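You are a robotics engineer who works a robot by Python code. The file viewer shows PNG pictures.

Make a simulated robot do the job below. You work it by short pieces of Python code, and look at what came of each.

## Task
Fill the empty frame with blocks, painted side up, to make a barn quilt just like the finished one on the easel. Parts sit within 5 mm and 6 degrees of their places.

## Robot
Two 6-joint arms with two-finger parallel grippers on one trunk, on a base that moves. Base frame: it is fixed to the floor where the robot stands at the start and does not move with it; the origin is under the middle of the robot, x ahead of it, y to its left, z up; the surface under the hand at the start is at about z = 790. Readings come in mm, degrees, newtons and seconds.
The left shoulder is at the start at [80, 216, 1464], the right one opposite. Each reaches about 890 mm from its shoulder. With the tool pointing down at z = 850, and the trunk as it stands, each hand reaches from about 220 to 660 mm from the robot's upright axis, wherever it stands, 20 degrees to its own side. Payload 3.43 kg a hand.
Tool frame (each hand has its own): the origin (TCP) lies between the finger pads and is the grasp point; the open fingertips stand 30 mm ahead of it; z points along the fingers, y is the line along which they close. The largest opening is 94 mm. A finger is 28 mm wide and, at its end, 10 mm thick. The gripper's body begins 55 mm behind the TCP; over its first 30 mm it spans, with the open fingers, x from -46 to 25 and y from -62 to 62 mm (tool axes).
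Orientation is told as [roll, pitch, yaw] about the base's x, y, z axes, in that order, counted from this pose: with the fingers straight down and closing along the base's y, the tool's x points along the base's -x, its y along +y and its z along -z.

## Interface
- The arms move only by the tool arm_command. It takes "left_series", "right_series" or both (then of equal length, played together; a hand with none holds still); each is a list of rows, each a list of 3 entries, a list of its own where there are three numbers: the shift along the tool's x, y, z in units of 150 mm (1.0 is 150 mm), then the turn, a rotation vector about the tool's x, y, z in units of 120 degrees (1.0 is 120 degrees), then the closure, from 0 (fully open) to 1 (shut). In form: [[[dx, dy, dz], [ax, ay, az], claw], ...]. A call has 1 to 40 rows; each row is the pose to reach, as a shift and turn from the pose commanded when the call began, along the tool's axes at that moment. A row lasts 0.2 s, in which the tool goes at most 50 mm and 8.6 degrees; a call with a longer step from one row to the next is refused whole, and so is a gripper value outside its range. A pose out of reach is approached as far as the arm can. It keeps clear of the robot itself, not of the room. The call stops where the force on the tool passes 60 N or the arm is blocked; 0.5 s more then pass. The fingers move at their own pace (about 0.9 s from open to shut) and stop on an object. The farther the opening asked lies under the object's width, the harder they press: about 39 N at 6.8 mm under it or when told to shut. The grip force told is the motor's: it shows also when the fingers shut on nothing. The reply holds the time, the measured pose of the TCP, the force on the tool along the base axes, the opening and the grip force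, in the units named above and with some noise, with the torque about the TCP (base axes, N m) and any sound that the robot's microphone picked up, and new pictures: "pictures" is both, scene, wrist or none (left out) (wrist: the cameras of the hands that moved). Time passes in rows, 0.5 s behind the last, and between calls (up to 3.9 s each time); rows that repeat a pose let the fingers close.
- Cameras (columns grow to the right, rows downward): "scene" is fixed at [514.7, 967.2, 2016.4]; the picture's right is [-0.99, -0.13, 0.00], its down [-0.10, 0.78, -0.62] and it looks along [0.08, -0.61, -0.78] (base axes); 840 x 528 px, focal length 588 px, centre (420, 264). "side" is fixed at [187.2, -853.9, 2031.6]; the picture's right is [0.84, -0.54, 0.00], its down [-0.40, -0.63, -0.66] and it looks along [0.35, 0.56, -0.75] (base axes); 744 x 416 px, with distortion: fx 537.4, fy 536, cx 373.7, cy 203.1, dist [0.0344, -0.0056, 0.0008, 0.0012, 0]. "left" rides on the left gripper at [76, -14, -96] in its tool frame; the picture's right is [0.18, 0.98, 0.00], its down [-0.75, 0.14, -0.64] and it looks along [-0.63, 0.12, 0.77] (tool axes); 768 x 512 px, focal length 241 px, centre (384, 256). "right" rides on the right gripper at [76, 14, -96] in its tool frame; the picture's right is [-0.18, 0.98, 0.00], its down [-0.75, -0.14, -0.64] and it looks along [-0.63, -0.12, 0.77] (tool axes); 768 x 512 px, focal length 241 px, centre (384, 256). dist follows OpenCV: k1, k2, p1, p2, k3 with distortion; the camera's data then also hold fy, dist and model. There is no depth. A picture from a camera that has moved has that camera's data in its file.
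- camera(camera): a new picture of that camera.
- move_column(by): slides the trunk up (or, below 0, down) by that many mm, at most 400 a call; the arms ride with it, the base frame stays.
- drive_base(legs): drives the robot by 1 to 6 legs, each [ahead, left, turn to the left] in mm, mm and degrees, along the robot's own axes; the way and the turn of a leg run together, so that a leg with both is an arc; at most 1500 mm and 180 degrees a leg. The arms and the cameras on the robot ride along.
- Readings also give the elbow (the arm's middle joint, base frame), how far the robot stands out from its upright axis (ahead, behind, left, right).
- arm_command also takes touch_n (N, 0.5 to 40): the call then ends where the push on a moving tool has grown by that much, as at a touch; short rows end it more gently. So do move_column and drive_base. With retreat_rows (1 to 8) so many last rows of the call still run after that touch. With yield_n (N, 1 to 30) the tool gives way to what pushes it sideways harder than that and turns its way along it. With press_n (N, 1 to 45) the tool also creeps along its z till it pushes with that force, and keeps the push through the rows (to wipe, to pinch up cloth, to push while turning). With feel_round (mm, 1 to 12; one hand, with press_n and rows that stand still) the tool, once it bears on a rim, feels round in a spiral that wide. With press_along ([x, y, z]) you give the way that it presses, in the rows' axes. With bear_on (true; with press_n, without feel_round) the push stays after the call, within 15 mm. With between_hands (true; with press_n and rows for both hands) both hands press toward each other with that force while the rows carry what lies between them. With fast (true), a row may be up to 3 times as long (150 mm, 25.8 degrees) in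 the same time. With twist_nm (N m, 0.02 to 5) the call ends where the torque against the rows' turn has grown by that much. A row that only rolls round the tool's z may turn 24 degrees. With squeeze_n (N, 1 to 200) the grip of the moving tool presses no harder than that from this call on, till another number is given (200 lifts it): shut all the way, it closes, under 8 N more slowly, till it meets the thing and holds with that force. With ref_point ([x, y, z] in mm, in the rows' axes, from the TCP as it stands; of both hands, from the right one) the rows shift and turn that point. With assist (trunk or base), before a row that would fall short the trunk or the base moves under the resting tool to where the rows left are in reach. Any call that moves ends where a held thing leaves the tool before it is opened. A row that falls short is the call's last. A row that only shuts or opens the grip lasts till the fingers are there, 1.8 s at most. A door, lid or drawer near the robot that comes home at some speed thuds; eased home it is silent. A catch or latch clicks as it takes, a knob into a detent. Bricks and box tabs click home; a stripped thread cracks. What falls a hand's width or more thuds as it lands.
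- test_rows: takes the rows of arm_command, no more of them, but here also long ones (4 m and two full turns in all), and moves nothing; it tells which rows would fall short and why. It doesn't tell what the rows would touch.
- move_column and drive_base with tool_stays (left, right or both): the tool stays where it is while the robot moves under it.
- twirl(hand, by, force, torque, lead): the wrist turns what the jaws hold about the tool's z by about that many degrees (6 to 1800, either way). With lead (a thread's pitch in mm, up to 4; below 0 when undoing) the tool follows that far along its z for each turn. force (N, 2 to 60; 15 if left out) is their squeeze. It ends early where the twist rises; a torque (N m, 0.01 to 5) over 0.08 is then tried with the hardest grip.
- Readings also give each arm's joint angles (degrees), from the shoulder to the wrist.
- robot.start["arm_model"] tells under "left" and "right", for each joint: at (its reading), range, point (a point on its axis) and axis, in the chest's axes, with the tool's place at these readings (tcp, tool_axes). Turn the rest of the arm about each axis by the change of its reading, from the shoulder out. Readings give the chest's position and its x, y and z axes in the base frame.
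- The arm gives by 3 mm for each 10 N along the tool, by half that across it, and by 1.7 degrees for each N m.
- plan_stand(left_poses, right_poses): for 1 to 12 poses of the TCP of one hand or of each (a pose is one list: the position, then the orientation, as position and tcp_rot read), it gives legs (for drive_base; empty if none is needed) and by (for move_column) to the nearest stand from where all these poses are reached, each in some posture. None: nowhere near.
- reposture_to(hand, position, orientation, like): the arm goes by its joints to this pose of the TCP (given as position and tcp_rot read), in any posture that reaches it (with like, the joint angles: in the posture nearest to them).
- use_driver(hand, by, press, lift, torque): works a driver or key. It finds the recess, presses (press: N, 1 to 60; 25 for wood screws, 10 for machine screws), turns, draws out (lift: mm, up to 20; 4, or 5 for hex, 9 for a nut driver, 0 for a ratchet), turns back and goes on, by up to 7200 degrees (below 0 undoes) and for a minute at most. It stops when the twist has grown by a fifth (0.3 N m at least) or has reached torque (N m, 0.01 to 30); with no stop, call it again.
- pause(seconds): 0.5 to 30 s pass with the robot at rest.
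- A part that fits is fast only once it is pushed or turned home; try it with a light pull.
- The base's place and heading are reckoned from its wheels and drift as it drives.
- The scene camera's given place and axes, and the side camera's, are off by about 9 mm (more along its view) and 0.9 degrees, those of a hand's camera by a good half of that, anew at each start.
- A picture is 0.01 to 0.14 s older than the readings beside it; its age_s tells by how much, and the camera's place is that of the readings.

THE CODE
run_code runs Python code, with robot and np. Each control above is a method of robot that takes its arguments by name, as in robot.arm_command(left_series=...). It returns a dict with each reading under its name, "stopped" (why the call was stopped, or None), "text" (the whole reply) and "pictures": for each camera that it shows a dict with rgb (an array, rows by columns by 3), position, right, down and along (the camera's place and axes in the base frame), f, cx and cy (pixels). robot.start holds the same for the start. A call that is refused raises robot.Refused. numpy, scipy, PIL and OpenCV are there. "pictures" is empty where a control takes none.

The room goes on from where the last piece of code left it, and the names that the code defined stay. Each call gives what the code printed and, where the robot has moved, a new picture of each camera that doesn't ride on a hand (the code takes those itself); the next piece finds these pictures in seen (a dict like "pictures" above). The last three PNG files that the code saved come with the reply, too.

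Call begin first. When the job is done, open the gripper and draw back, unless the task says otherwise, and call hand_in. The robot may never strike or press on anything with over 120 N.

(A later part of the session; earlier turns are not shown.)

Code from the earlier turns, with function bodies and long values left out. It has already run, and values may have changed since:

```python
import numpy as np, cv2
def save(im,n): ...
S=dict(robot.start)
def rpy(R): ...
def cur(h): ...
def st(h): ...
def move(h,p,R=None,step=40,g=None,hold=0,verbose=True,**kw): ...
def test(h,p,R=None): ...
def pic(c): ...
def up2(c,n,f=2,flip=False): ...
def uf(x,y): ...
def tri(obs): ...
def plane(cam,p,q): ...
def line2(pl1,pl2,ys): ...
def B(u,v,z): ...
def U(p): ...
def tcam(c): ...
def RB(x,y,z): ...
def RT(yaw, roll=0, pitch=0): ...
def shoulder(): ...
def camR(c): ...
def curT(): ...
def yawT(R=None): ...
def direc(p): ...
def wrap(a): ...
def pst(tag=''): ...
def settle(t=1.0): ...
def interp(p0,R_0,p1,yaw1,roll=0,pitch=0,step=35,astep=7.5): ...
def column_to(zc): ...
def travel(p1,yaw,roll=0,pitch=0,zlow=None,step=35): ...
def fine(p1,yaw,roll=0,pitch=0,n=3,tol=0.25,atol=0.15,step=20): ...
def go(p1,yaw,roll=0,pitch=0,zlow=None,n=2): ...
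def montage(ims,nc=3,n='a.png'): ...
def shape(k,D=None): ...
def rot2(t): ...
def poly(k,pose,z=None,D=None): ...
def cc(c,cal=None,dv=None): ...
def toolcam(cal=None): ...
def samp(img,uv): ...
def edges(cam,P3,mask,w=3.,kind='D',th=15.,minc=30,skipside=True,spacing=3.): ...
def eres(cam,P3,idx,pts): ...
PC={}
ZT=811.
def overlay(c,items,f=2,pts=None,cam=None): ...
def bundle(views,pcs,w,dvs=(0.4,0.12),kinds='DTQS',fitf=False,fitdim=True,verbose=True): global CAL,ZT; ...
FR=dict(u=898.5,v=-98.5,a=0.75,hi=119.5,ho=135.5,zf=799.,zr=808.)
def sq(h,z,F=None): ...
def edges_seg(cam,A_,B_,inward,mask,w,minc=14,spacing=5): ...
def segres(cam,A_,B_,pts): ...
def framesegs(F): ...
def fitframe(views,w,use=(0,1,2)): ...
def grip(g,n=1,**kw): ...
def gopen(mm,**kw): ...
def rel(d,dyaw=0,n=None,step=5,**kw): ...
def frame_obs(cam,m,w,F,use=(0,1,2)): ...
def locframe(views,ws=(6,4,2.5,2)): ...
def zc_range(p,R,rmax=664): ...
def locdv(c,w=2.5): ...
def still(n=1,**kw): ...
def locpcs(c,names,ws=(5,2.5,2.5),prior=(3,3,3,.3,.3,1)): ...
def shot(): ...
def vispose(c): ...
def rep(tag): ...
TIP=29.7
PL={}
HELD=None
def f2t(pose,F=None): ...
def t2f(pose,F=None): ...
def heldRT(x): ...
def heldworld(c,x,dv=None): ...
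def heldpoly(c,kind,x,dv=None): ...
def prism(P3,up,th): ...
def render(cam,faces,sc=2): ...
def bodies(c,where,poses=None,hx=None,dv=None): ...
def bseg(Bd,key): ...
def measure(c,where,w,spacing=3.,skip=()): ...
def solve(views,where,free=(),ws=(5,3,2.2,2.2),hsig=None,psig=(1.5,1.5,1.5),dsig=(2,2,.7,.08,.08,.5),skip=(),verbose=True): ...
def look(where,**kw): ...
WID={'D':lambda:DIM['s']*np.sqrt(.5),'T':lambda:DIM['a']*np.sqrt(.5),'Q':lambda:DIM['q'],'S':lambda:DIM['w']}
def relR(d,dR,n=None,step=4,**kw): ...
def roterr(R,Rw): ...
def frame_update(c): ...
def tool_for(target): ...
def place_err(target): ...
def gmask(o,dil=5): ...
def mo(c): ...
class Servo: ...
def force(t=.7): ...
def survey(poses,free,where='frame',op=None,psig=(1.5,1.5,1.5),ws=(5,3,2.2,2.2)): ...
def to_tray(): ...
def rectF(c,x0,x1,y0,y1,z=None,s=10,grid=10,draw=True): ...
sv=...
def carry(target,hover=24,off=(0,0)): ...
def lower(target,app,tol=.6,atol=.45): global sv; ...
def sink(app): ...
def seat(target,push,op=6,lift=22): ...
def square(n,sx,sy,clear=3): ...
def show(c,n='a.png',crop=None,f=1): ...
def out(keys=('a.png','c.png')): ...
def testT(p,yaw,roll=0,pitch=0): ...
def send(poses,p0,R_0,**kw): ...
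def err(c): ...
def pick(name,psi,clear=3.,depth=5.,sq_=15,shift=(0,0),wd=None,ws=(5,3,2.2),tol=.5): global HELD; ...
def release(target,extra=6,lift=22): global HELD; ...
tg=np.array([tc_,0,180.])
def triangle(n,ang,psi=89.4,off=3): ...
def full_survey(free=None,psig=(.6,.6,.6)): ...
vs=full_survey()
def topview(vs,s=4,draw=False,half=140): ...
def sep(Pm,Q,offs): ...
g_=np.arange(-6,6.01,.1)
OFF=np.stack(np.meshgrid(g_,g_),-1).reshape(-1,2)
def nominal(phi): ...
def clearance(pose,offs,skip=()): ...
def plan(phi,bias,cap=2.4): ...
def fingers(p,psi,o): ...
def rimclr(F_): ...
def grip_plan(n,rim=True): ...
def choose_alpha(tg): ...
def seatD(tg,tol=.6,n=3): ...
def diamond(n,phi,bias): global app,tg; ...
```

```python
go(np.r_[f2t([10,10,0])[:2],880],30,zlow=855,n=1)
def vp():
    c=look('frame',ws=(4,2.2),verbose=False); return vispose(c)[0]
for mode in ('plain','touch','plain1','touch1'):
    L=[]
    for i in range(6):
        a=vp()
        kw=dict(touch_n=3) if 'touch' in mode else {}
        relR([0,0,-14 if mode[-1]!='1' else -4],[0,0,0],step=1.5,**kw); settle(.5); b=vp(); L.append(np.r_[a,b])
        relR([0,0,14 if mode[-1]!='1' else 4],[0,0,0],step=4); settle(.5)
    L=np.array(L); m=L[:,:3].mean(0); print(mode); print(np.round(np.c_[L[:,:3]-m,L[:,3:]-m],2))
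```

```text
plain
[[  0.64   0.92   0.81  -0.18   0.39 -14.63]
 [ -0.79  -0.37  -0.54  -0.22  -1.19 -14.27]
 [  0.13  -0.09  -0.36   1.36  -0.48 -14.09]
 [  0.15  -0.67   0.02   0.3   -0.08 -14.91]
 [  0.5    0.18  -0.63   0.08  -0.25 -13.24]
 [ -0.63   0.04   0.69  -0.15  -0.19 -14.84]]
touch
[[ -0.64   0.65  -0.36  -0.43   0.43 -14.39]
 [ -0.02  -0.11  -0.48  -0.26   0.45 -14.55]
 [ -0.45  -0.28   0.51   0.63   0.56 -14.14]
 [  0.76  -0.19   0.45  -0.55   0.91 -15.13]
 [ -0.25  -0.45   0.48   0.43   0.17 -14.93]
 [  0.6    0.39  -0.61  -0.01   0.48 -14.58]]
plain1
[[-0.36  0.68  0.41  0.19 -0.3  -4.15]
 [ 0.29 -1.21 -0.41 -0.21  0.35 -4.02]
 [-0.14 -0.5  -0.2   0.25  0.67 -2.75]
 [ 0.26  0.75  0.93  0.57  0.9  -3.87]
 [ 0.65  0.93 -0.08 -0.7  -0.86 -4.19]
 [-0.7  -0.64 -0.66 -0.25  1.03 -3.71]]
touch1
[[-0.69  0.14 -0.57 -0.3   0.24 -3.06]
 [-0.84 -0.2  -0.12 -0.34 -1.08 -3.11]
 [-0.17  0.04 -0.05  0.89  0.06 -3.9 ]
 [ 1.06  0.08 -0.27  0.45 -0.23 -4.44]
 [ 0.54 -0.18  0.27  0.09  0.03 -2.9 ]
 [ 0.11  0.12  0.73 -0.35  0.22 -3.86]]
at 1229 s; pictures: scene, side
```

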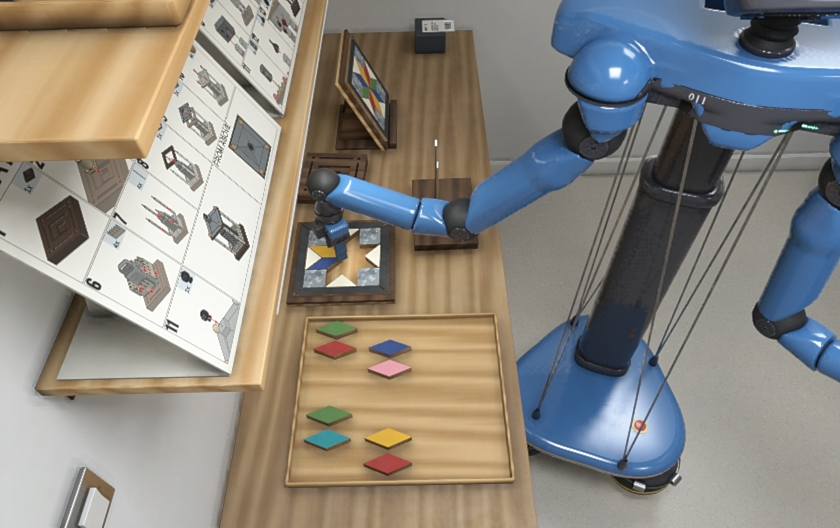

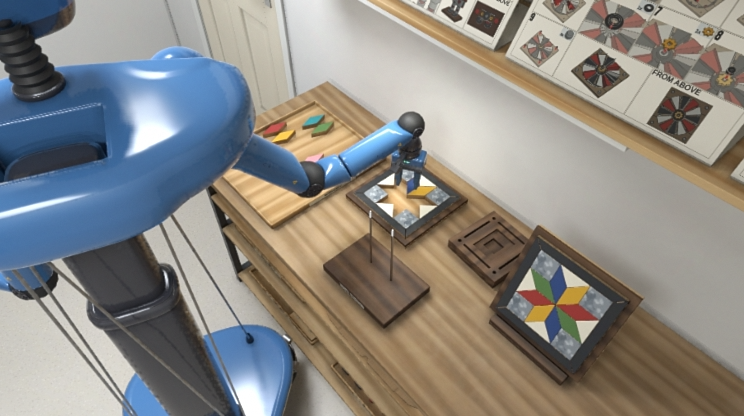

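```python
class Servo2(Servo):
    def to(s,off=(0,0,0),turn=False,atol=.3,**kw):
        s.b=s.b[-8:]; keep=s.b; s.b=[np.mean(keep,0)]
        r=Servo.to(s,off,turn,atol,**kw); s.b=keep; return r
    def meas(s):
        s.c=look(s.where,verbose=False,**s.kw); s.e=s.err(s.c); s.b.append(s.e-s.cmd); i=s.c['info']
        assert i['n']>40 and i['med']<.45,'poor fit'
        return s.e
    def pr(s,tag): i=s.c['info']; print('  ',tag,np.round(s.e,2),'n',i['n'],'med %.2f out %.2f'%(i['med'],i['out']),'F',np.round(U(S['right_force']),1))
ZC=1.7
def hover(app,n=4):
    global sv
    sv=Servo2('frame',place_err(tg),ws=(5,2.5,2.2)); sv.meas()
    for i in range(3):
        sv.to((app[0],app[1],22.5),turn=True,atol=.4); sv.b=[]; sv.meas()
        if abs(sv.e[5])<.4 and np.abs(sv.e[3:5]).max()<.65: break
    for i in range(n): sv.to((app[0],app[1],20.5 if (n-i)%2 else 22.8)); sv.meas()
    sv.pr('hover'); print('   scatter',np.round(np.std(sv.b,0)[:3],2))
def lower2(app,tries=3):
    for t in range(tries):
        hover(app)
        zr=TIP+HELD['x'][3]+ZC
        r=sv.to((app[0],app[1],zr),touch_n=2,step=1.5); sv.meas(); sv.pr('down'); show(sv.c,'b.png')
        h0=HELD['x'].copy(); solve([sv.c],'frame',hsig=(.5,.5,1,1,2,2),verbose=False); d=HELD['x']-h0; HELD['x']=h0
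        print('   stopped',bool(r['stopped']),'held change',np.round(d,1))
        if sv.e[2]<zr+2 and abs(d[3])<1.5 and np.abs(d[4:]).max()<2.5:
            if r['stopped']: sv.b=sv.b[-1:]
            return True
        if sv.e[2]<15: return False
        relR([0,0,6],[0,0,0]); settle(.5); look('frame',hsig=(.5,.5,1,1,2,2),verbose=False); print('   retry; held',np.round(HELD['x'],2))
    return False
def seatD(tg,bias,phi,over=.6,n=3):
    zr=TIP+HELD['x'][3]+ZC; nb=rot2(phi+bias*67.5+FR['a'])@[1.,0] if bias else np.zeros(2)
    for i in range(n):
        r=sv.to((over*nb[0],over*nb[1],zr),step=.5,touch_n=4); sv.meas(); sv.pr('seat')
        sv.b=sv.b[-1:] if r['stopped'] else sv.b
        if (sv.e[:2]@nb>-.1 if bias else np.linalg.norm(sv.e[:2])<.8) and sv.e[2]>zr-1.3: break
        over+=.5; zr+=.3 if i%2==0 else -.3
    if sv.e[2]<TIP+HELD['x'][3]+.4: relR([0,0,1.5],[0,0,0]); settle(.5); sv.meas(); sv.pr('raise')
    name=HELD['name']; release(tg+np.r_[sv.e[:2]-.3*nb,sv.e[5]],6,26)
    near=[m for m in PL if PL[m][0] in'DT' and np.linalg.norm(PL[m][1][:2]-tg[:2])<62]
    old={m:PL[m][1].copy() for m in near}
    c=look('frame',free=near,psig=(.6,.6,.8),verbose=False); show(c,'c.png')
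    for m in near: print('  ->',m,np.round(PL[m][1],2),'change',np.round(PL[m][1]-old[m],2))
    print('  off nominal',np.round(PL[name][1][:2]-nominal(phi)[:2],2),'med %.2f'%c['info']['med'])
def diamond(n,phi,bias):
    psi,sh,cl=grip_plan(n); assert cl>1.5
    travel([800,60,890],0)
    if not pick(n,psi,clear=2.9,depth=5,sq_=15,shift=sh): return False
    global tg,app
    tg,app=plan(phi,bias); tg=choose_alpha(tg); carry(tg,hover=21,off=app)
    if not lower2(app): return False
    seatD(tg,bias,phi); return True
print(diamond('G1',67.5,-1)); out(('b.png','c.png'))
```

```text
grip G1 psi 22.0 shift [-6.5 -2.6] room 3.3
  piece [871.77 337.75  -0.75] open 44.1
   err [-0.09  0.61 15.56  0.19  0.15  0.27] n 369 med 0.20 out 0.07 F [0.6 0.7 0.6]
   err [-0.   -1.85  8.2   0.18  0.17  0.25] n 347 med 0.19 out 0.11 F [-0.3  0.7 -0.1]
   err [-0.39 -0.61  7.73  0.16  0.16  0.25] n 352 med 0.18 out 0.09 F [ 1.1 -0.7 -0.6]
   err [-0.35 -1.54  7.38  0.19  0.13  0.24] n 348 med 0.18 out 0.10 F [-0.1 -0.9 -0.5]
   err [0.51 0.03 0.27 0.24 0.14 0.27] n 309 med 0.15 out 0.11 F [ 0.1 -0.6  0.8]
  grip: open 37.4 force 13.5 in hand [  6.54   0.02 -24.96] -23.0
  held [  7.41   0.27 -22.56 -24.95  -0.6   -0.03] [0.2  0.06 0.1  0.35 0.58 0.42] open 37.4 med 0.17 out 0.03
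  plan 67.5 seat off nominal [1.7 0.9] entry [-1.6 -0.3] room 1.02
  held change [ 0.18  0.03  0.13 -0.    0.06  0.02] open 37.4 dv [-0.25  0.64 -0.    0.03  0.01  0.08]
   hover [-2.73 -0.33 19.7   0.08 -0.57  0.11] n 751 med 0.10 out 0.00 F [ 0.3 -0.5  0.5]
   scatter [0.56 0.21 0.5 ]
   down [-0.52 -1.09  5.57  0.08 -0.57  0.13] n 728 med 0.13 out 0.00 F [ 0.2 -0.7 -0.5]
   stopped False held change [-0.1 -0.1 -0.2  0.2 -0.2 -0.4]
   seat [-0.49  0.16  6.21  0.07 -0.6   0.13] n 737 med 0.13 out 0.00 F [ 0.1 -0.2 -0.2]
   seat [ 0.75 -0.65  5.85  0.09 -0.55  0.12] n 734 med 0.14 out 0.05 F [ 0.  -1.8  0. ]
  -> T2 [ -0.28  75.61 -90.29] change [ 0.02 -0.02 -0.07]
  -> B1 [46.94 18.47 21.96] change [-0.   -0.72 -0.3 ]
  -> G1 [21.03 46.73 67.07] change [-0.57 -0.46 -0.55]
  off nominal [ 1.58 -0.21] med 0.09
True
at 1278 s; pictures: scene, side, m.png
```

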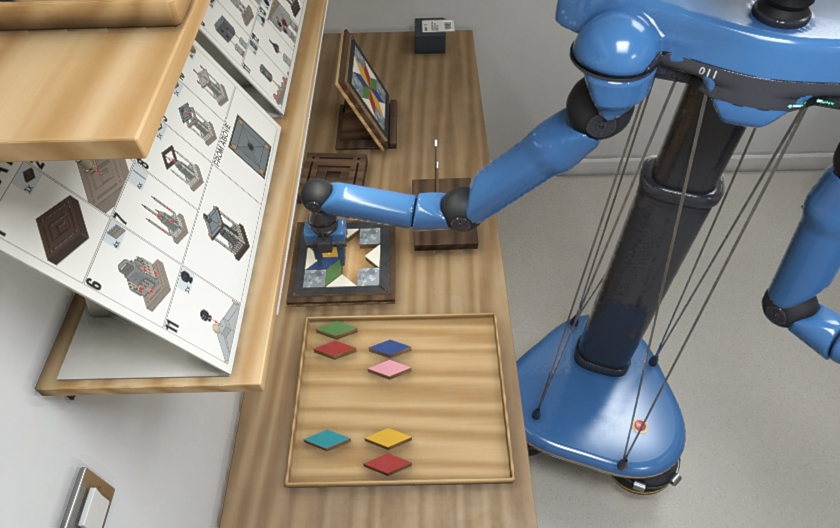

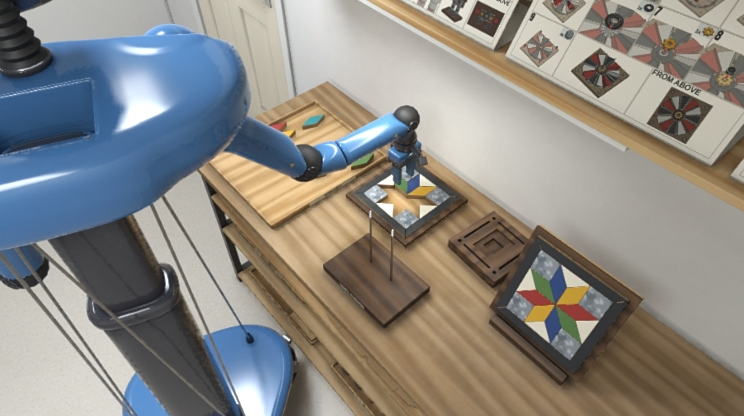

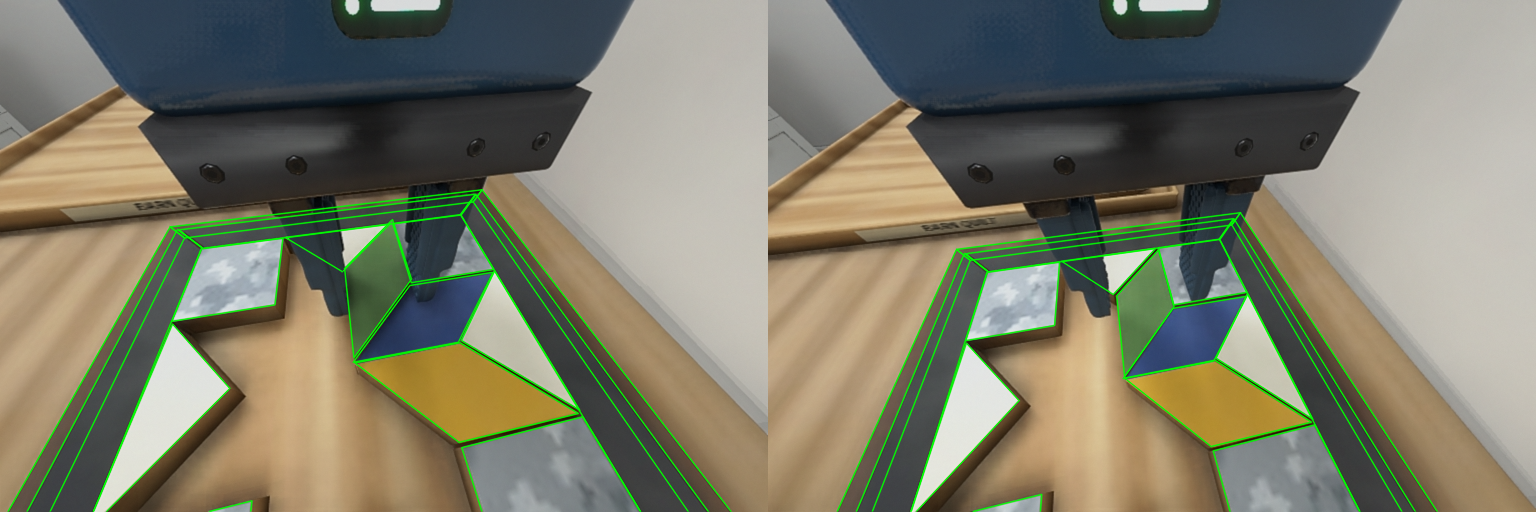

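```python
import inspect
print(diamond('R1',112.5,-1)); out(('b.png','c.png'))
```

```text
grip R1 psi 21.7 shift [6.5 2.6] room 3.4
  piece [869.97 175.69  -0.75] open 44.3
   err [-0.74 -0.45 16.1   0.09  0.27  0.35] n 328 med 0.07 out 0.00 F [ 0.4  0.7 -0.4]
   err [ 0.85 -0.09  8.61  0.11  0.29  0.35] n 318 med 0.08 out 0.00 F [ 0.2 -0.4  0.2]
   err [-1.15  0.05  8.23  0.11  0.29  0.34] n 306 med 0.08 out 0.00 F [-0.2  0.1 -0.1]
   err [0.01 0.1  8.05 0.12 0.32 0.35] n 316 med 0.08 out 0.00 F [0.2 1.1 0.1]
   err [ 0.34 -0.49 -0.95  0.12  0.28  0.33] n 269 med 0.09 out 0.00 F [-0.6 -0.5  0.3]
   err [ 0.29 -0.51 -1.02  0.11  0.3   0.33] n 269 med 0.08 out 0.00 F [-1.  -0.4 -0.4]
  grip: open 37.6 force 14.4 in hand [ -6.98   0.53 -23.71] -22.8
  held [ -6.98   0.33 -22.7  -23.76  -0.53  -0.07] [0.14 0.06 0.1  0.35 0.62 0.49] open 37.6 med 0.08 out 0.00
  plan 112.5 seat off nominal [0.9 0.4] entry [-1.1 -0.6] room 1.36
  held change [ 0.21 -0.03  0.06  0.06 -0.04 -0.06] open 37.6 dv [-1.01 -0.3   0.29  0.03  0.02  0.19]
   hover [-0.52 -0.47 19.94 -0.41  0.42  0.14] n 753 med 0.17 out 0.02 F [-0.3 -0.4 -0.6]
   scatter [0.47 0.31 0.34]
   down [ 0.41 -1.06  7.55 -0.29  0.47  0.12] n 747 med 0.23 out 0.05 F [-0.4 -0.4 -1. ]
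   stopped False held change [-0.9  0.5 -0.3 -0.   0.2 -2.2]
   seat [ 0.56 -1.    7.27 -0.29  0.47  0.12] n 747 med 0.23 out 0.07 F [ 0.8 -0.   0.5]
   seat [ 1.17  0.54  7.21 -0.34  0.47  0.12] n 747 med 0.20 out 0.03 F [-0.5 -0.5 -0.4]
  -> T2 [ -0.09  75.42 -90.13] change [ 0.19 -0.19  0.16]
  -> G1 [21.08 46.68 67.18] change [ 0.05 -0.05  0.11]
  -> R1 [-17.58  47.6  -66.62] change [ 0.01 -0.07  0.76]
  off nominal [1.86 0.66] med 0.13
True
at 1315 s; pictures: scene, side, m.png
```

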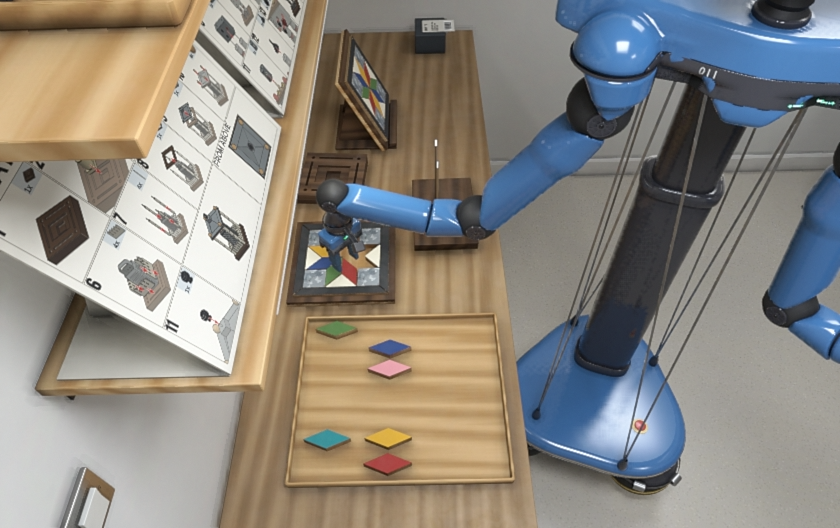

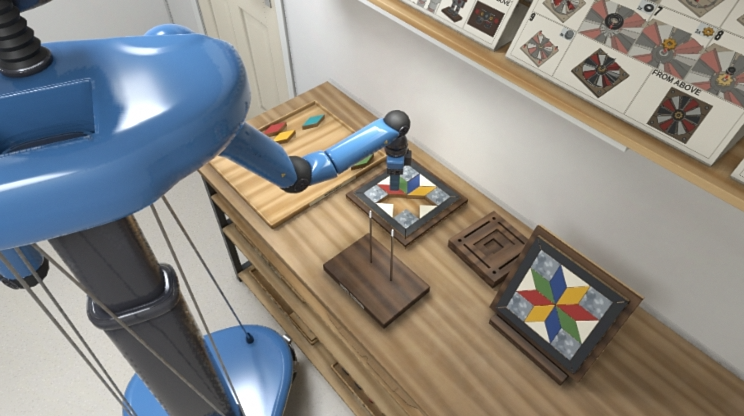

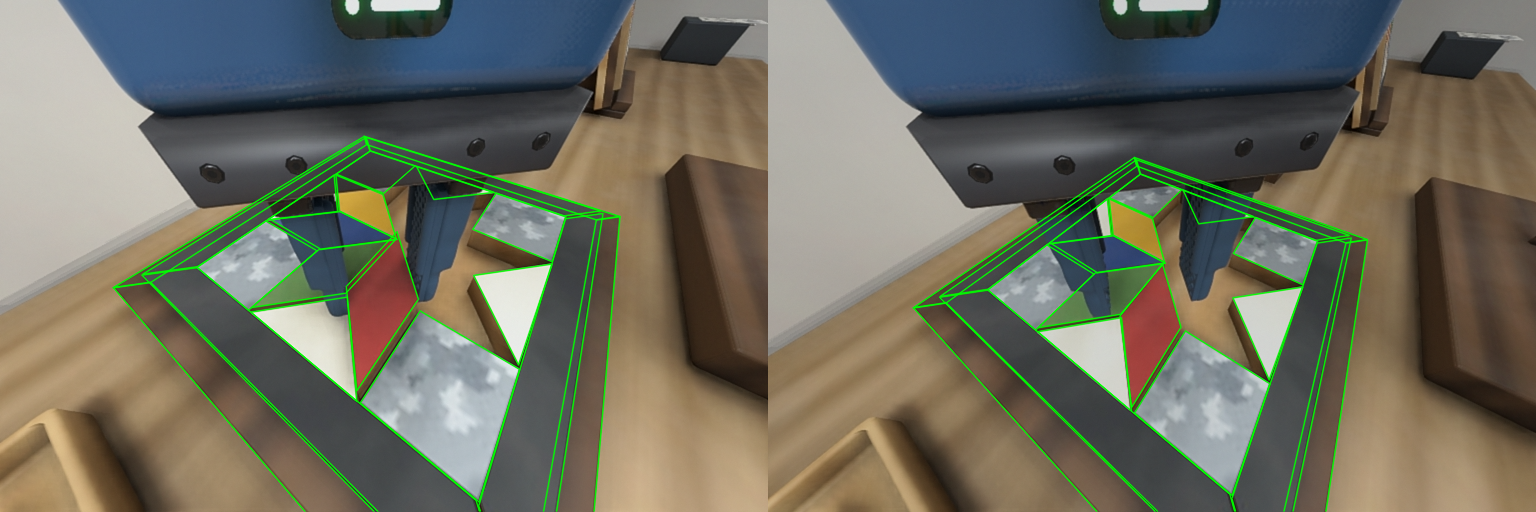

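```python
def grip_opts(n,extra=4.4,ts=range(-20,21,2)):
    k,p=PC[n]; o=WID['D']()+extra
    for sg in(1,-1):
        psi=p[2]+sg*22.5; row=[]
        for t in ts:
            sh=rot2(psi)@[t,0]; Fs=fingers(p[:2]+sh,psi,o)
            cl=min([sep(F_,poly(kk,pp),np.zeros((1,2)))[0] for F_ in Fs for m,(kk,pp) in PC.items() if m!=n]+[99]); rc=min(rimclr(F_) for F_ in Fs)
            row.append('%d:%.1f/%.1f'%(t,cl,rc))
        print(n,'psi %.1f'%psi,' '.join(row))
grip_opts('R2'); grip_opts('G2')
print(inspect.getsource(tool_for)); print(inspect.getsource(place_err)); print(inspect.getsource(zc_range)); print(ZC,ZT,TIP)
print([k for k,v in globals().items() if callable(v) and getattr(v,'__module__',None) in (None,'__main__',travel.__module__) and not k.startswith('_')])
```

```text
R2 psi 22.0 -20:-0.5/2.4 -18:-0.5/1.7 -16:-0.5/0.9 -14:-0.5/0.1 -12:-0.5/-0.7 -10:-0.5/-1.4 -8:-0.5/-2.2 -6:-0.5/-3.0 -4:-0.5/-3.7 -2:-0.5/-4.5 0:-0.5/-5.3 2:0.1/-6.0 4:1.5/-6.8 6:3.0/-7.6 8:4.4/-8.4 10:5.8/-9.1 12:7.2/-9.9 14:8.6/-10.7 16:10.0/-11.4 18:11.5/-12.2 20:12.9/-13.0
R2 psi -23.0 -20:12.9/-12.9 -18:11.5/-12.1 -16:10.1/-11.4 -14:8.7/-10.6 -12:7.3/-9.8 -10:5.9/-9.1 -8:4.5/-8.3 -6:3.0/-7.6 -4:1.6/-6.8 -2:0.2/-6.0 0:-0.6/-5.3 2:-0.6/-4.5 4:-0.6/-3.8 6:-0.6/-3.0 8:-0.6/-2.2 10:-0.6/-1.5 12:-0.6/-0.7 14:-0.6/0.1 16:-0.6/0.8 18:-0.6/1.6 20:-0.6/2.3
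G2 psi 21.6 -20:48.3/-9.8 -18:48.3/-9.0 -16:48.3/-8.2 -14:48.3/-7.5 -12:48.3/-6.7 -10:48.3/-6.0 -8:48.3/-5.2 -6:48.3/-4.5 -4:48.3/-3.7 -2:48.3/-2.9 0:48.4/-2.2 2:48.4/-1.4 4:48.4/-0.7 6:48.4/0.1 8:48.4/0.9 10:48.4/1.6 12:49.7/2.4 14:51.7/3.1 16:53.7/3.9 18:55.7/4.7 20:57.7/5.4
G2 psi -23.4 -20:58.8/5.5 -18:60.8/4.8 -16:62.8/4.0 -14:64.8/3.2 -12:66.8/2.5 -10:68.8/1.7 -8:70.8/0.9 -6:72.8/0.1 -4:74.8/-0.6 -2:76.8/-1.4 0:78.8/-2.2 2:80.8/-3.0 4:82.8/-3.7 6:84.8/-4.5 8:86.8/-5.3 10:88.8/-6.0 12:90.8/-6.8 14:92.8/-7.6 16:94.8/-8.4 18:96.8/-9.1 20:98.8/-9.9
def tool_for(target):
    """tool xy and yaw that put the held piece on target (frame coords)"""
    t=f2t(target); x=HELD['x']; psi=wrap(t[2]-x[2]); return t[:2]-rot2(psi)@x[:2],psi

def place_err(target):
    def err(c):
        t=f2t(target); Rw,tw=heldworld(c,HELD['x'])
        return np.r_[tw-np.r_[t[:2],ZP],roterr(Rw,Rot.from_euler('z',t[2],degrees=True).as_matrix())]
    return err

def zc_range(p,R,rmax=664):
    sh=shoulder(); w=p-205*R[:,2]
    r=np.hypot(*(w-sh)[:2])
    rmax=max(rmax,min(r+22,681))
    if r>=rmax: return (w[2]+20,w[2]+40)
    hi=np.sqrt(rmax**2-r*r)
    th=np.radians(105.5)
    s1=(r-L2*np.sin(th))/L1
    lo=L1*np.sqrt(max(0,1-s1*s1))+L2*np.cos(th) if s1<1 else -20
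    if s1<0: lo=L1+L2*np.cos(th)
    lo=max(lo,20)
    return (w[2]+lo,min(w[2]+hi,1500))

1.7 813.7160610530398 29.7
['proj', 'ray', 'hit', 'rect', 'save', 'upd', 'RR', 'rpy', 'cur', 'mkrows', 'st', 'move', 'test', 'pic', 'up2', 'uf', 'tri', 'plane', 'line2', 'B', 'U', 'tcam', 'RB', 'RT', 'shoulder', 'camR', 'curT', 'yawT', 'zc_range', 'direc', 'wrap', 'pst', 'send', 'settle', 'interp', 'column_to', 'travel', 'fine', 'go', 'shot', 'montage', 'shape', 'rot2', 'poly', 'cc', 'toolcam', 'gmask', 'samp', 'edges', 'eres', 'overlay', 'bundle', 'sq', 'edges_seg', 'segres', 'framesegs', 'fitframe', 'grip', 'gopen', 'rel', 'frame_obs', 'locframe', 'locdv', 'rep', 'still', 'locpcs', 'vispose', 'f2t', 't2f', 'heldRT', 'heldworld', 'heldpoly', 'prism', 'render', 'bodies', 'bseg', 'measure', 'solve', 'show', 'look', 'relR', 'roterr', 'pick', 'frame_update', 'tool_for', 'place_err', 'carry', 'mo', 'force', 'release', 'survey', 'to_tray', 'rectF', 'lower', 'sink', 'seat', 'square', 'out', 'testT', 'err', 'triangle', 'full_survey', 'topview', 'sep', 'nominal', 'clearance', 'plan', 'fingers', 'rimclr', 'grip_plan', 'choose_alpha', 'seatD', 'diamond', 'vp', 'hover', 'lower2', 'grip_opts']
at 1315 s; pictures: none, as the robot has not moved
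```

```python
import copy
def simorder(seq):
    global PL
    keep=copy.deepcopy(PL)
    try:
        for i,(phi,b) in enumerate(seq):
            t,a=plan(phi,b); PL['x%d'%i]=['D',t]
    finally: PL=keep
    print()
simorder([(292.5,1),(247.5,1),(202.5,1),(157.5,0)])
simorder([(157.5,-1),(292.5,1),(247.5,1),(202.5,0)])
simorder([(157.5,-1),(292.5,1),(202.5,-1),(247.5,0)])
simorder([(157.5,-1),(202.5,-1),(247.5,-1),(292.5,0)])
grip_plan('Y2'); grip_plan('B2')
```

```text
plan 292.5 seat off nominal [1.3 0.1] entry [-1.  -0.6] room 1.09
  plan 247.5 seat off nominal [ 1.5 -0.9] entry [-1.3  0.3] room 1.19
  plan 202.5 seat off nominal [ 0.4 -1.9] entry [-0.3  1. ] room 1.04
  plan 157.5 seat off nominal [-1.6  0.8] entry [ 1.6 -0.4] room 0.98

  plan 157.5 seat off nominal [0.4 1.3] entry [-0.4 -0.9] room 0.98
  plan 292.5 seat off nominal [1.3 0.1] entry [-1.  -0.6] room 1.09
  plan 247.5 seat off nominal [ 1.5 -0.9] entry [-1.3  0.3] room 1.19
  plan 202.5 seat off nominal [-1.4 -0.7] entry [ 1.2 -0.2] room 1.04

  plan 157.5 seat off nominal [0.4 1.3] entry [-0.4 -0.9] room 0.98
  plan 292.5 seat off nominal [1.3 0.1] entry [-1.  -0.6] room 1.09
  plan 202.5 seat off nominal [-0.1  0.6] entry [-0.1 -1.5] room 1.04
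  plan 247.5 seat off nominal [-0.7 -1.6] entry [0.4 1.1] room 1.20

  plan 157.5 seat off nominal [0.4 1.3] entry [-0.4 -0.9] room 0.98
  plan 202.5 seat off nominal [-0.1  0.6] entry [-0.1 -1.5] room 1.04
  plan 247.5 seat off nominal [-1.4  0.1] entry [ 1.1 -0.5] room 1.20
  plan 292.5 seat off nominal [ 0.7 -1.6] entry [-0.4  1.1] room 1.09

  grip Y2 psi 21.8 shift [-6.5 -2.6] room 3.3
  grip B2 psi 21.8 shift [-6.5 -2.6] room 3.4
at 1315 s; pictures: none, as the robot has not moved
```

```python
print(diamond('Y2',157.5,-1)); out(('a.png','b.png','c.png'))
```

```text
grip Y2 psi 21.8 shift [-6.5 -2.6] room 3.3
  piece [744.31 393.48  -0.52] open 44.5
   err [ 1.85 -1.09 15.82 -0.09  0.21 -0.06] n 315 med 0.08 out 0.00 F [-0.7 -0.9 -0.4]
   err [ 0.24  0.66  7.48 -0.09  0.19 -0.06] n 298 med 0.08 out 0.00 F [ 0.1  0.6 -0.2]
   err [ 0.28 -0.13  7.87 -0.07  0.19 -0.05] n 308 med 0.08 out 0.00 F [-0.3 -0.4 -0.2]
   err [-0.65 -1.3  -1.29 -0.07  0.2  -0.06] n 259 med 0.09 out 0.00 F [-0.1  0.2 -0.5]
   err [-1.39 -0.89 -0.93 -0.1   0.23 -0.06] n 264 med 0.10 out 0.00 F [-0.   0.5  0. ]
  grip: open 37.3 force 13.8 in hand [  8.72   0.32 -23.74] -22.31
  held [  8.47   0.28 -22.24 -23.87  -0.42   0.39] [0.21 0.07 0.12 0.34 0.58 0.43] open 37.3 med 0.07 out 0.00
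  plan 157.5 seat off nominal [0.4 1.3] entry [-0.4 -0.9] room 0.98
  held change [-0.09 -0.01 -0.1   0.08  0.1  -0.38] open 37.3 dv [ 1.32  0.26  0.21  0.06 -0.07  0.03]
   hover [-0.26 -0.44 20.07 -0.33  0.14  0.35] n 587 med 0.11 out 0.03 F [ 0.3  0.3 -0.2]
   scatter [0.32 0.28 0.29]
   down [ 0.42  0.39  6.03 -0.31  0.12  0.29] n 646 med 0.15 out 0.14 F [ 0.7 -0.  -0.3]
   stopped False held change [-0.   0.1 -0.  -0.2  0.3 -0.6]
   seat [-0.43  0.49  5.9  -0.32  0.12  0.26] n 641 med 0.15 out 0.08 F [-0.4 -0.   0.8]
   seat [ 0.21  0.76  7.17 -0.37  0.1   0.22] n 634 med 0.14 out 0.11 F [-0.8 -0.6 -0.3]
  -> T1 [-75.3   -0.3   -0.79] change [-0.04  0.09  0.12]
  -> R1 [-17.92  47.6  -66.64] change [-0.33 -0.01 -0.02]
  -> Y2 [-47.02  21.27 -22.36] change [-0.68  0.06 -0.08]
  off nominal [-0.07  1.83] med 0.11
True
at 1353 s; pictures: scene, side, m.png
```

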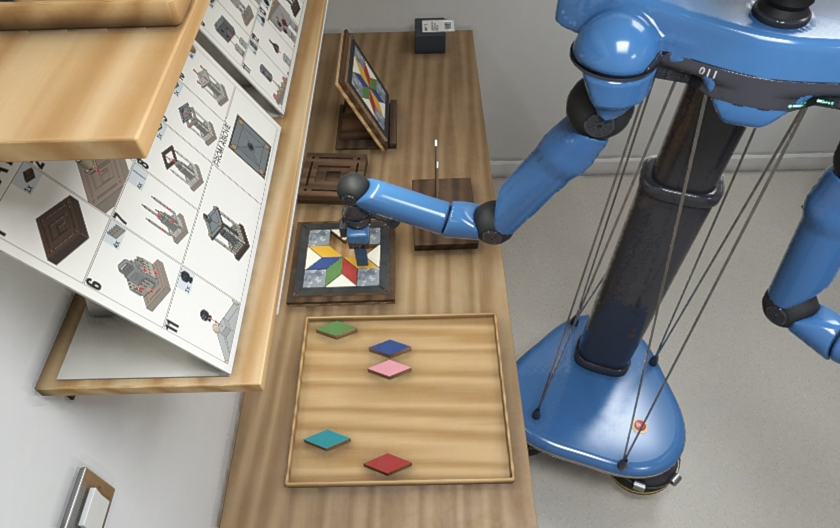

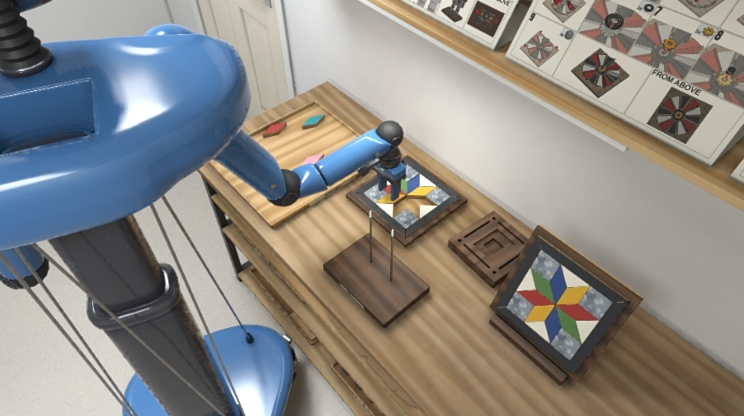

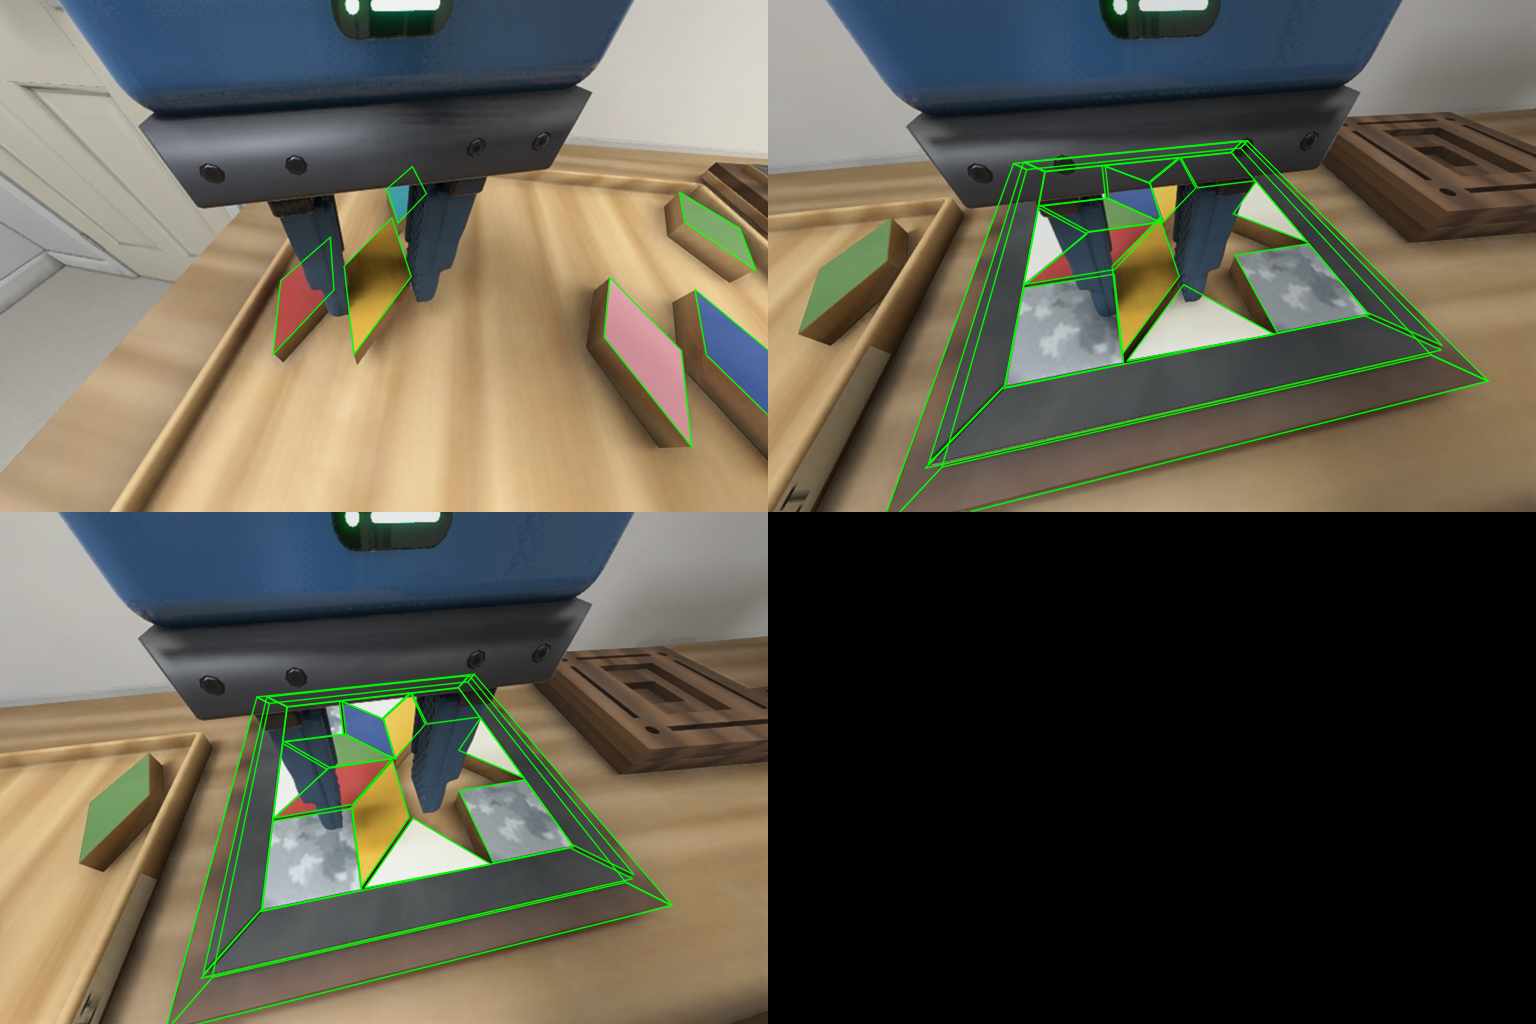

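```python
print(diamond('B2',202.5,-1)); out(('b.png','c.png'))
```

```text
grip B2 psi 21.8 shift [-6.5 -2.6] room 3.4
  piece [741.85 176.98  -0.67] open 44.2
   err [-1.11 -0.55 15.49  0.28 -0.04  0.08] n 177 med 0.07 out 0.00 F [ 0.7 -0.6  0.4]
   err [ 1.31 -0.3   7.57  0.28 -0.02  0.09] n 161 med 0.07 out 0.00 F [ 0.4 -0.2  1.1]
   err [ 1.36  0.83  7.3   0.29 -0.05  0.09] n 168 med 0.08 out 0.00 F [1.  0.4 0.5]
   err [0.64 0.14 7.88 0.3  0.03 0.12] n 176 med 0.07 out 0.00 F [-0.2  0.3  0.2]
   err [ 0.   -0.07  0.38  0.29 -0.06  0.09] n 151 med 0.08 out 0.00 F [-0.3 -0.8  0.2]
  grip: open 37.5 force 14.3 in hand [  6.95  -0.06 -25.1 ] -22.58
  held [  7.21   0.25 -22.54 -25.16  -0.42   0.33] [0.2  0.06 0.1  0.35 0.58 0.42] open 37.5 med 0.04 out 0.00
  plan 202.5 seat off nominal [-0.1  0.7] entry [-0.3 -1.6] room 1.05
  held change [-0.01  0.    0.1   0.07 -0.13 -0.29] open 37.5 dv [ 0.9  -0.13  0.47 -0.06 -0.02  0.03]
   hover [-1.   -1.74 19.84 -0.5  -0.1   0.14] n 784 med 0.32 out 0.29 F [-0.3  0.8  0. ]
   scatter [0.45 0.2  0.48]
   down [-0.92 -1.11  6.1  -0.52 -0.14  0.17] n 779 med 0.37 out 0.25 F [-0.3 -0.3  0.6]
   stopped False held change [-0.3 -0.1  0.1 -0.   1.5 -1.3]
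   seat [ 0.47  1.32  7.31 -0.47 -0.09  0.17] n 740 med 0.32 out 0.23 F [ 0.2 -0.2  0.4]
  -> T1 [-75.42  -0.42  -0.21] change [-0.13 -0.13  0.58]
  -> Y2 [-47.2   21.1  -22.12] change [-0.18 -0.18  0.24]
  -> B2 [-47.32 -17.69  23.01] change [-0.96 -0.05  0.34]
  off nominal [-0.38  1.76] med 0.31
True
at 1385 s; pictures: scene, side, m.png
```

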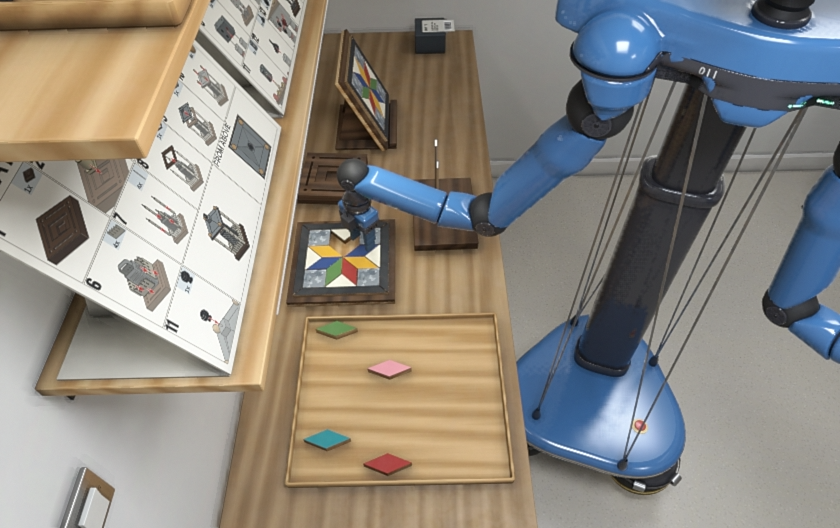

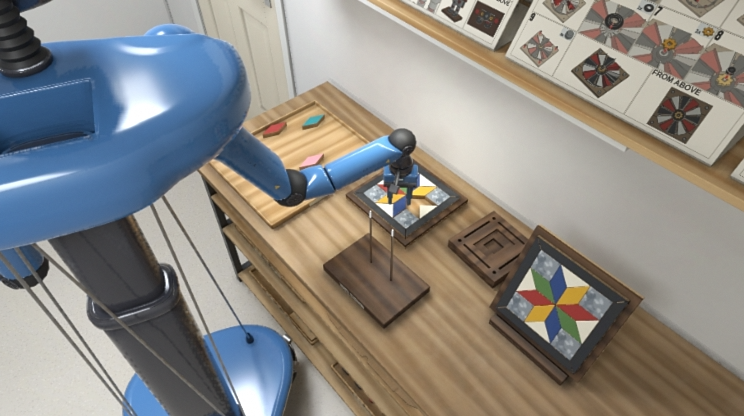

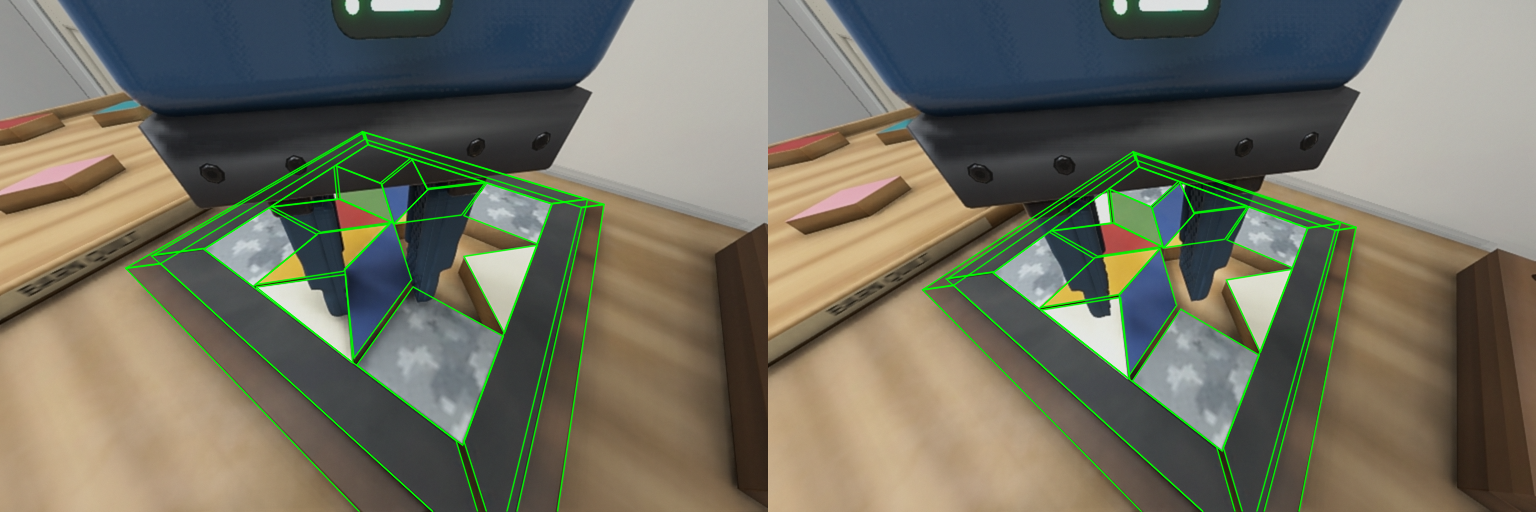

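```python
src=inspect.getsource(pick)
src=src.replace("def pick(name,psi,","def pick_low(name,psi,").replace("relR([0,0,30],[0,0,0],step=6)","relR([0,0,4],[0,0,0],step=2)")
exec(src,globals())
def restage(n,psi,t,d,clear=2.5):
    global HELD
    sh=rot2(psi)@[t,0]
    travel([800,60,890],0)
    if not pick_low(n,psi,clear=clear,depth=5,sq_=10,shift=sh): return False
    r=relR([d[0],d[1],0],[0,0,0],step=5,touch_n=5); settle(.5); print('moved',r['stopped'])
    c=look('tray',hsig=(1,.5,1,.4,1,1),verbose=False); print('  held',np.round(HELD['x'],2))
    Rw,tw=heldworld(c,HELD['x']); print('  piece at',np.round(tw,1))
    r=relR([0,0,ZT+.3-tw[2]],[0,0,0],step=1,touch_n=2); settle(.5)
    c=look('tray',hsig=(1,.5,1,.4,1,1),verbose=False); Rw,tw=heldworld(c,HELD['x']); print('  down at',np.round(tw,1),r['stopped'])
    gopen(HELD['wd']+8); settle(.5); PC[n]=['D',np.r_[tw[:2],np.degrees(np.arctan2(Rw[1,0],Rw[0,0]))]]; HELD=None
    relR([0,0,25],[0,0,0],step=5); settle(.5)
    c=look('tray',free=[n],psig=(3,3,3),ws=(8,5,3,2.2),verbose=False); show(c,'c.png'); print('  now',np.round(PC[n][1],2),'med %.2f'%c['info']['med'])
    return True
print(restage('R2',22.0,-17,(0,-50))); out()
```

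```text
piece [744.39 447.46  -0.53] open 43.4
   err [-1.91 -1.61 15.3  -0.08  0.02  0.02] n 141 med 0.08 out 0.02 F [-1.  -0.3 -0.7]
   err [-0.16  0.93  7.61 -0.01  0.07  0.05] n 141 med 0.08 out 0.01 F [-1.  -0.8 -0.2]
   err [-0.12  1.03  8.32 -0.08  0.08  0.02] n 142 med 0.09 out 0.00 F [0.7 0.9 0.6]
   err [-0.34  0.13  8.5  -0.05  0.07  0.05] n 136 med 0.08 out 0.00 F [ 0.4 -1.3  0.1]
   err [ 0.85 -0.17 -0.56 -0.05  0.11  0.02] n 115 med 0.06 out 0.00 F [-0.6 -1.1 -0.4]
  grip: open 37.5 force 10.2 in hand [ 16.33   0.47 -24.11] -22.55
  held [ 16.73   0.26 -22.54 -24.05   0.01   0.8 ] [0.25 0.07 0.12 0.34 0.56 0.39] open 37.5 med 0.05 out 0.00
moved None
  held [ 16.73   0.28 -22.5  -24.04  -0.18   0.81]
  piece at [745.1 397.5 817.9]
  down at [745.1 398.3 814.8] None
  now [745.63 398.42  -0.69] med 0.06
True
at 1410 s; pictures: scene, side, m.png
```

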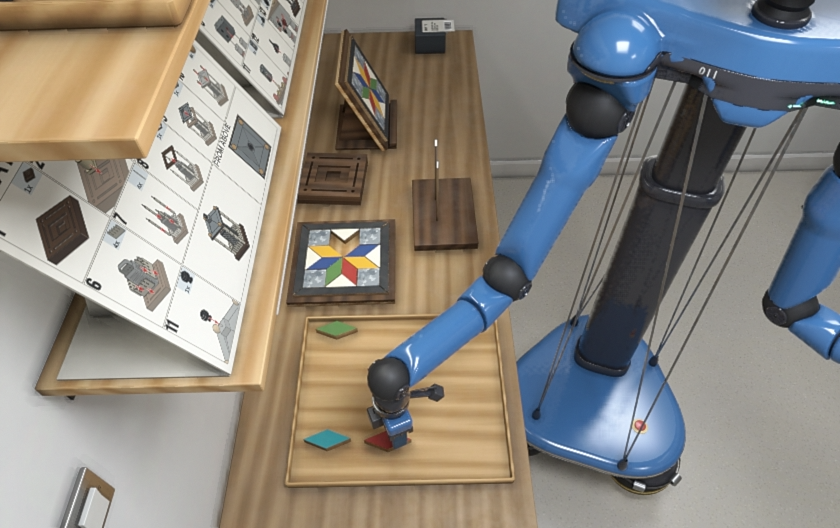

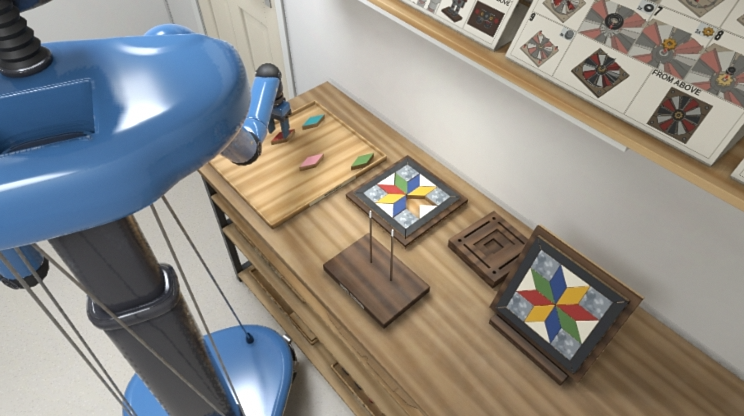

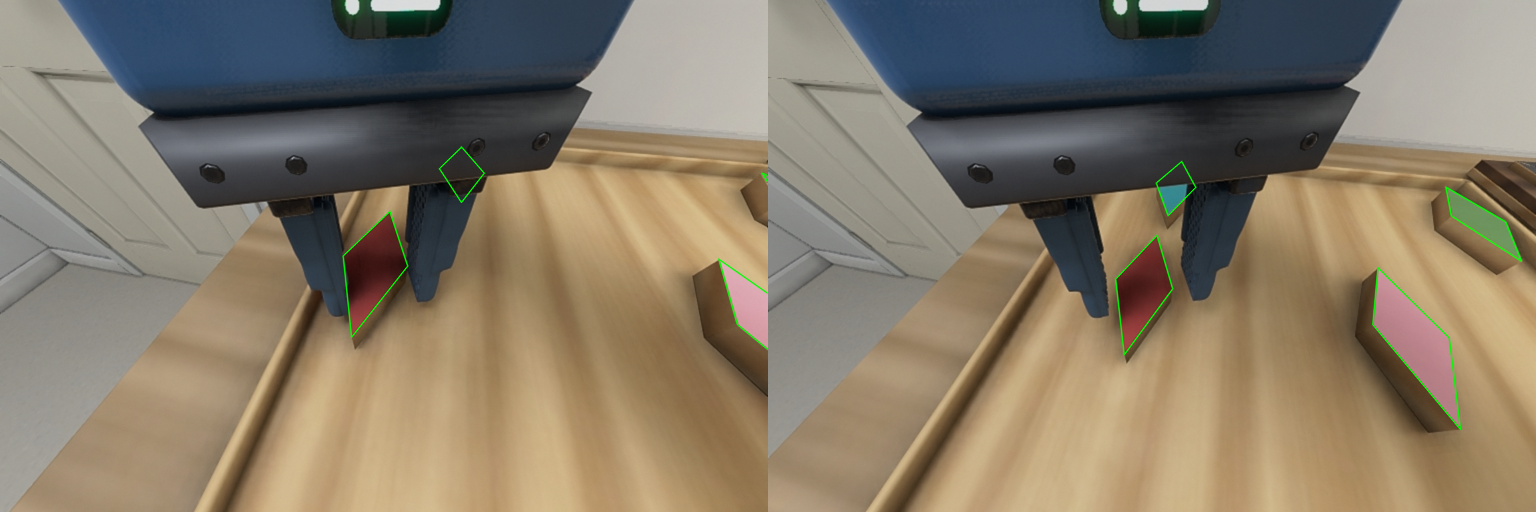

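```python
p,_=curT(); travel([p[0],p[1],890],yawT())
print(restage('G2',21.6,14,(-10,50),clear=2.7)); out()
p,_=curT(); travel([p[0],p[1],890],yawT())
```

```text
piece [869.65 121.75  -0.62] open 43.5
   err [-1.95 -1.83 14.19  0.1   0.14 -0.  ] n 160 med 0.07 out 0.00 F [-0.5 -0.5  0.4]
   err [ 2.03  0.62  8.21  0.08  0.12 -0.01] n 158 med 0.06 out 0.00 F [-0.7 -0.4  0.1]
   err [ 0.43 -0.32  7.79  0.06  0.07 -0.04] n 152 med 0.07 out 0.00 F [ 0.3  0.7 -0.3]
   err [0.64 0.78 7.51 0.07 0.12 0.  ] n 150 med 0.06 out 0.00 F [ 0.9 -0.1 -0.4]
   err [ 0.83 -0.09 -1.11  0.06  0.08 -0.02] n 143 med 0.07 out 0.00 F [-0.8 -0.7 -0.1]
   err [ 0.79 -0.12 -1.14  0.07  0.07 -0.03] n 143 med 0.07 out 0.00 F [-0.7 -0.1  0.7]
  grip: open 37.3 force 9.4 in hand [-14.67   0.35 -23.57] -22.19
  held [-14.78   0.24 -22.13 -23.81   0.12   0.65] [0.11 0.06 0.11 0.32 0.69 0.48] open 37.3 med 0.05 out 0.00
moved None
  held [-14.78   0.35 -22.02 -24.03   0.35   0.67]
  piece at [859.2 172.1 816.6]
  down at [859.4 172.2 816.1] None
  now [859.33 172.26  -0.64] med 0.05
True
at 1434 s; pictures: scene, side, m.png
```

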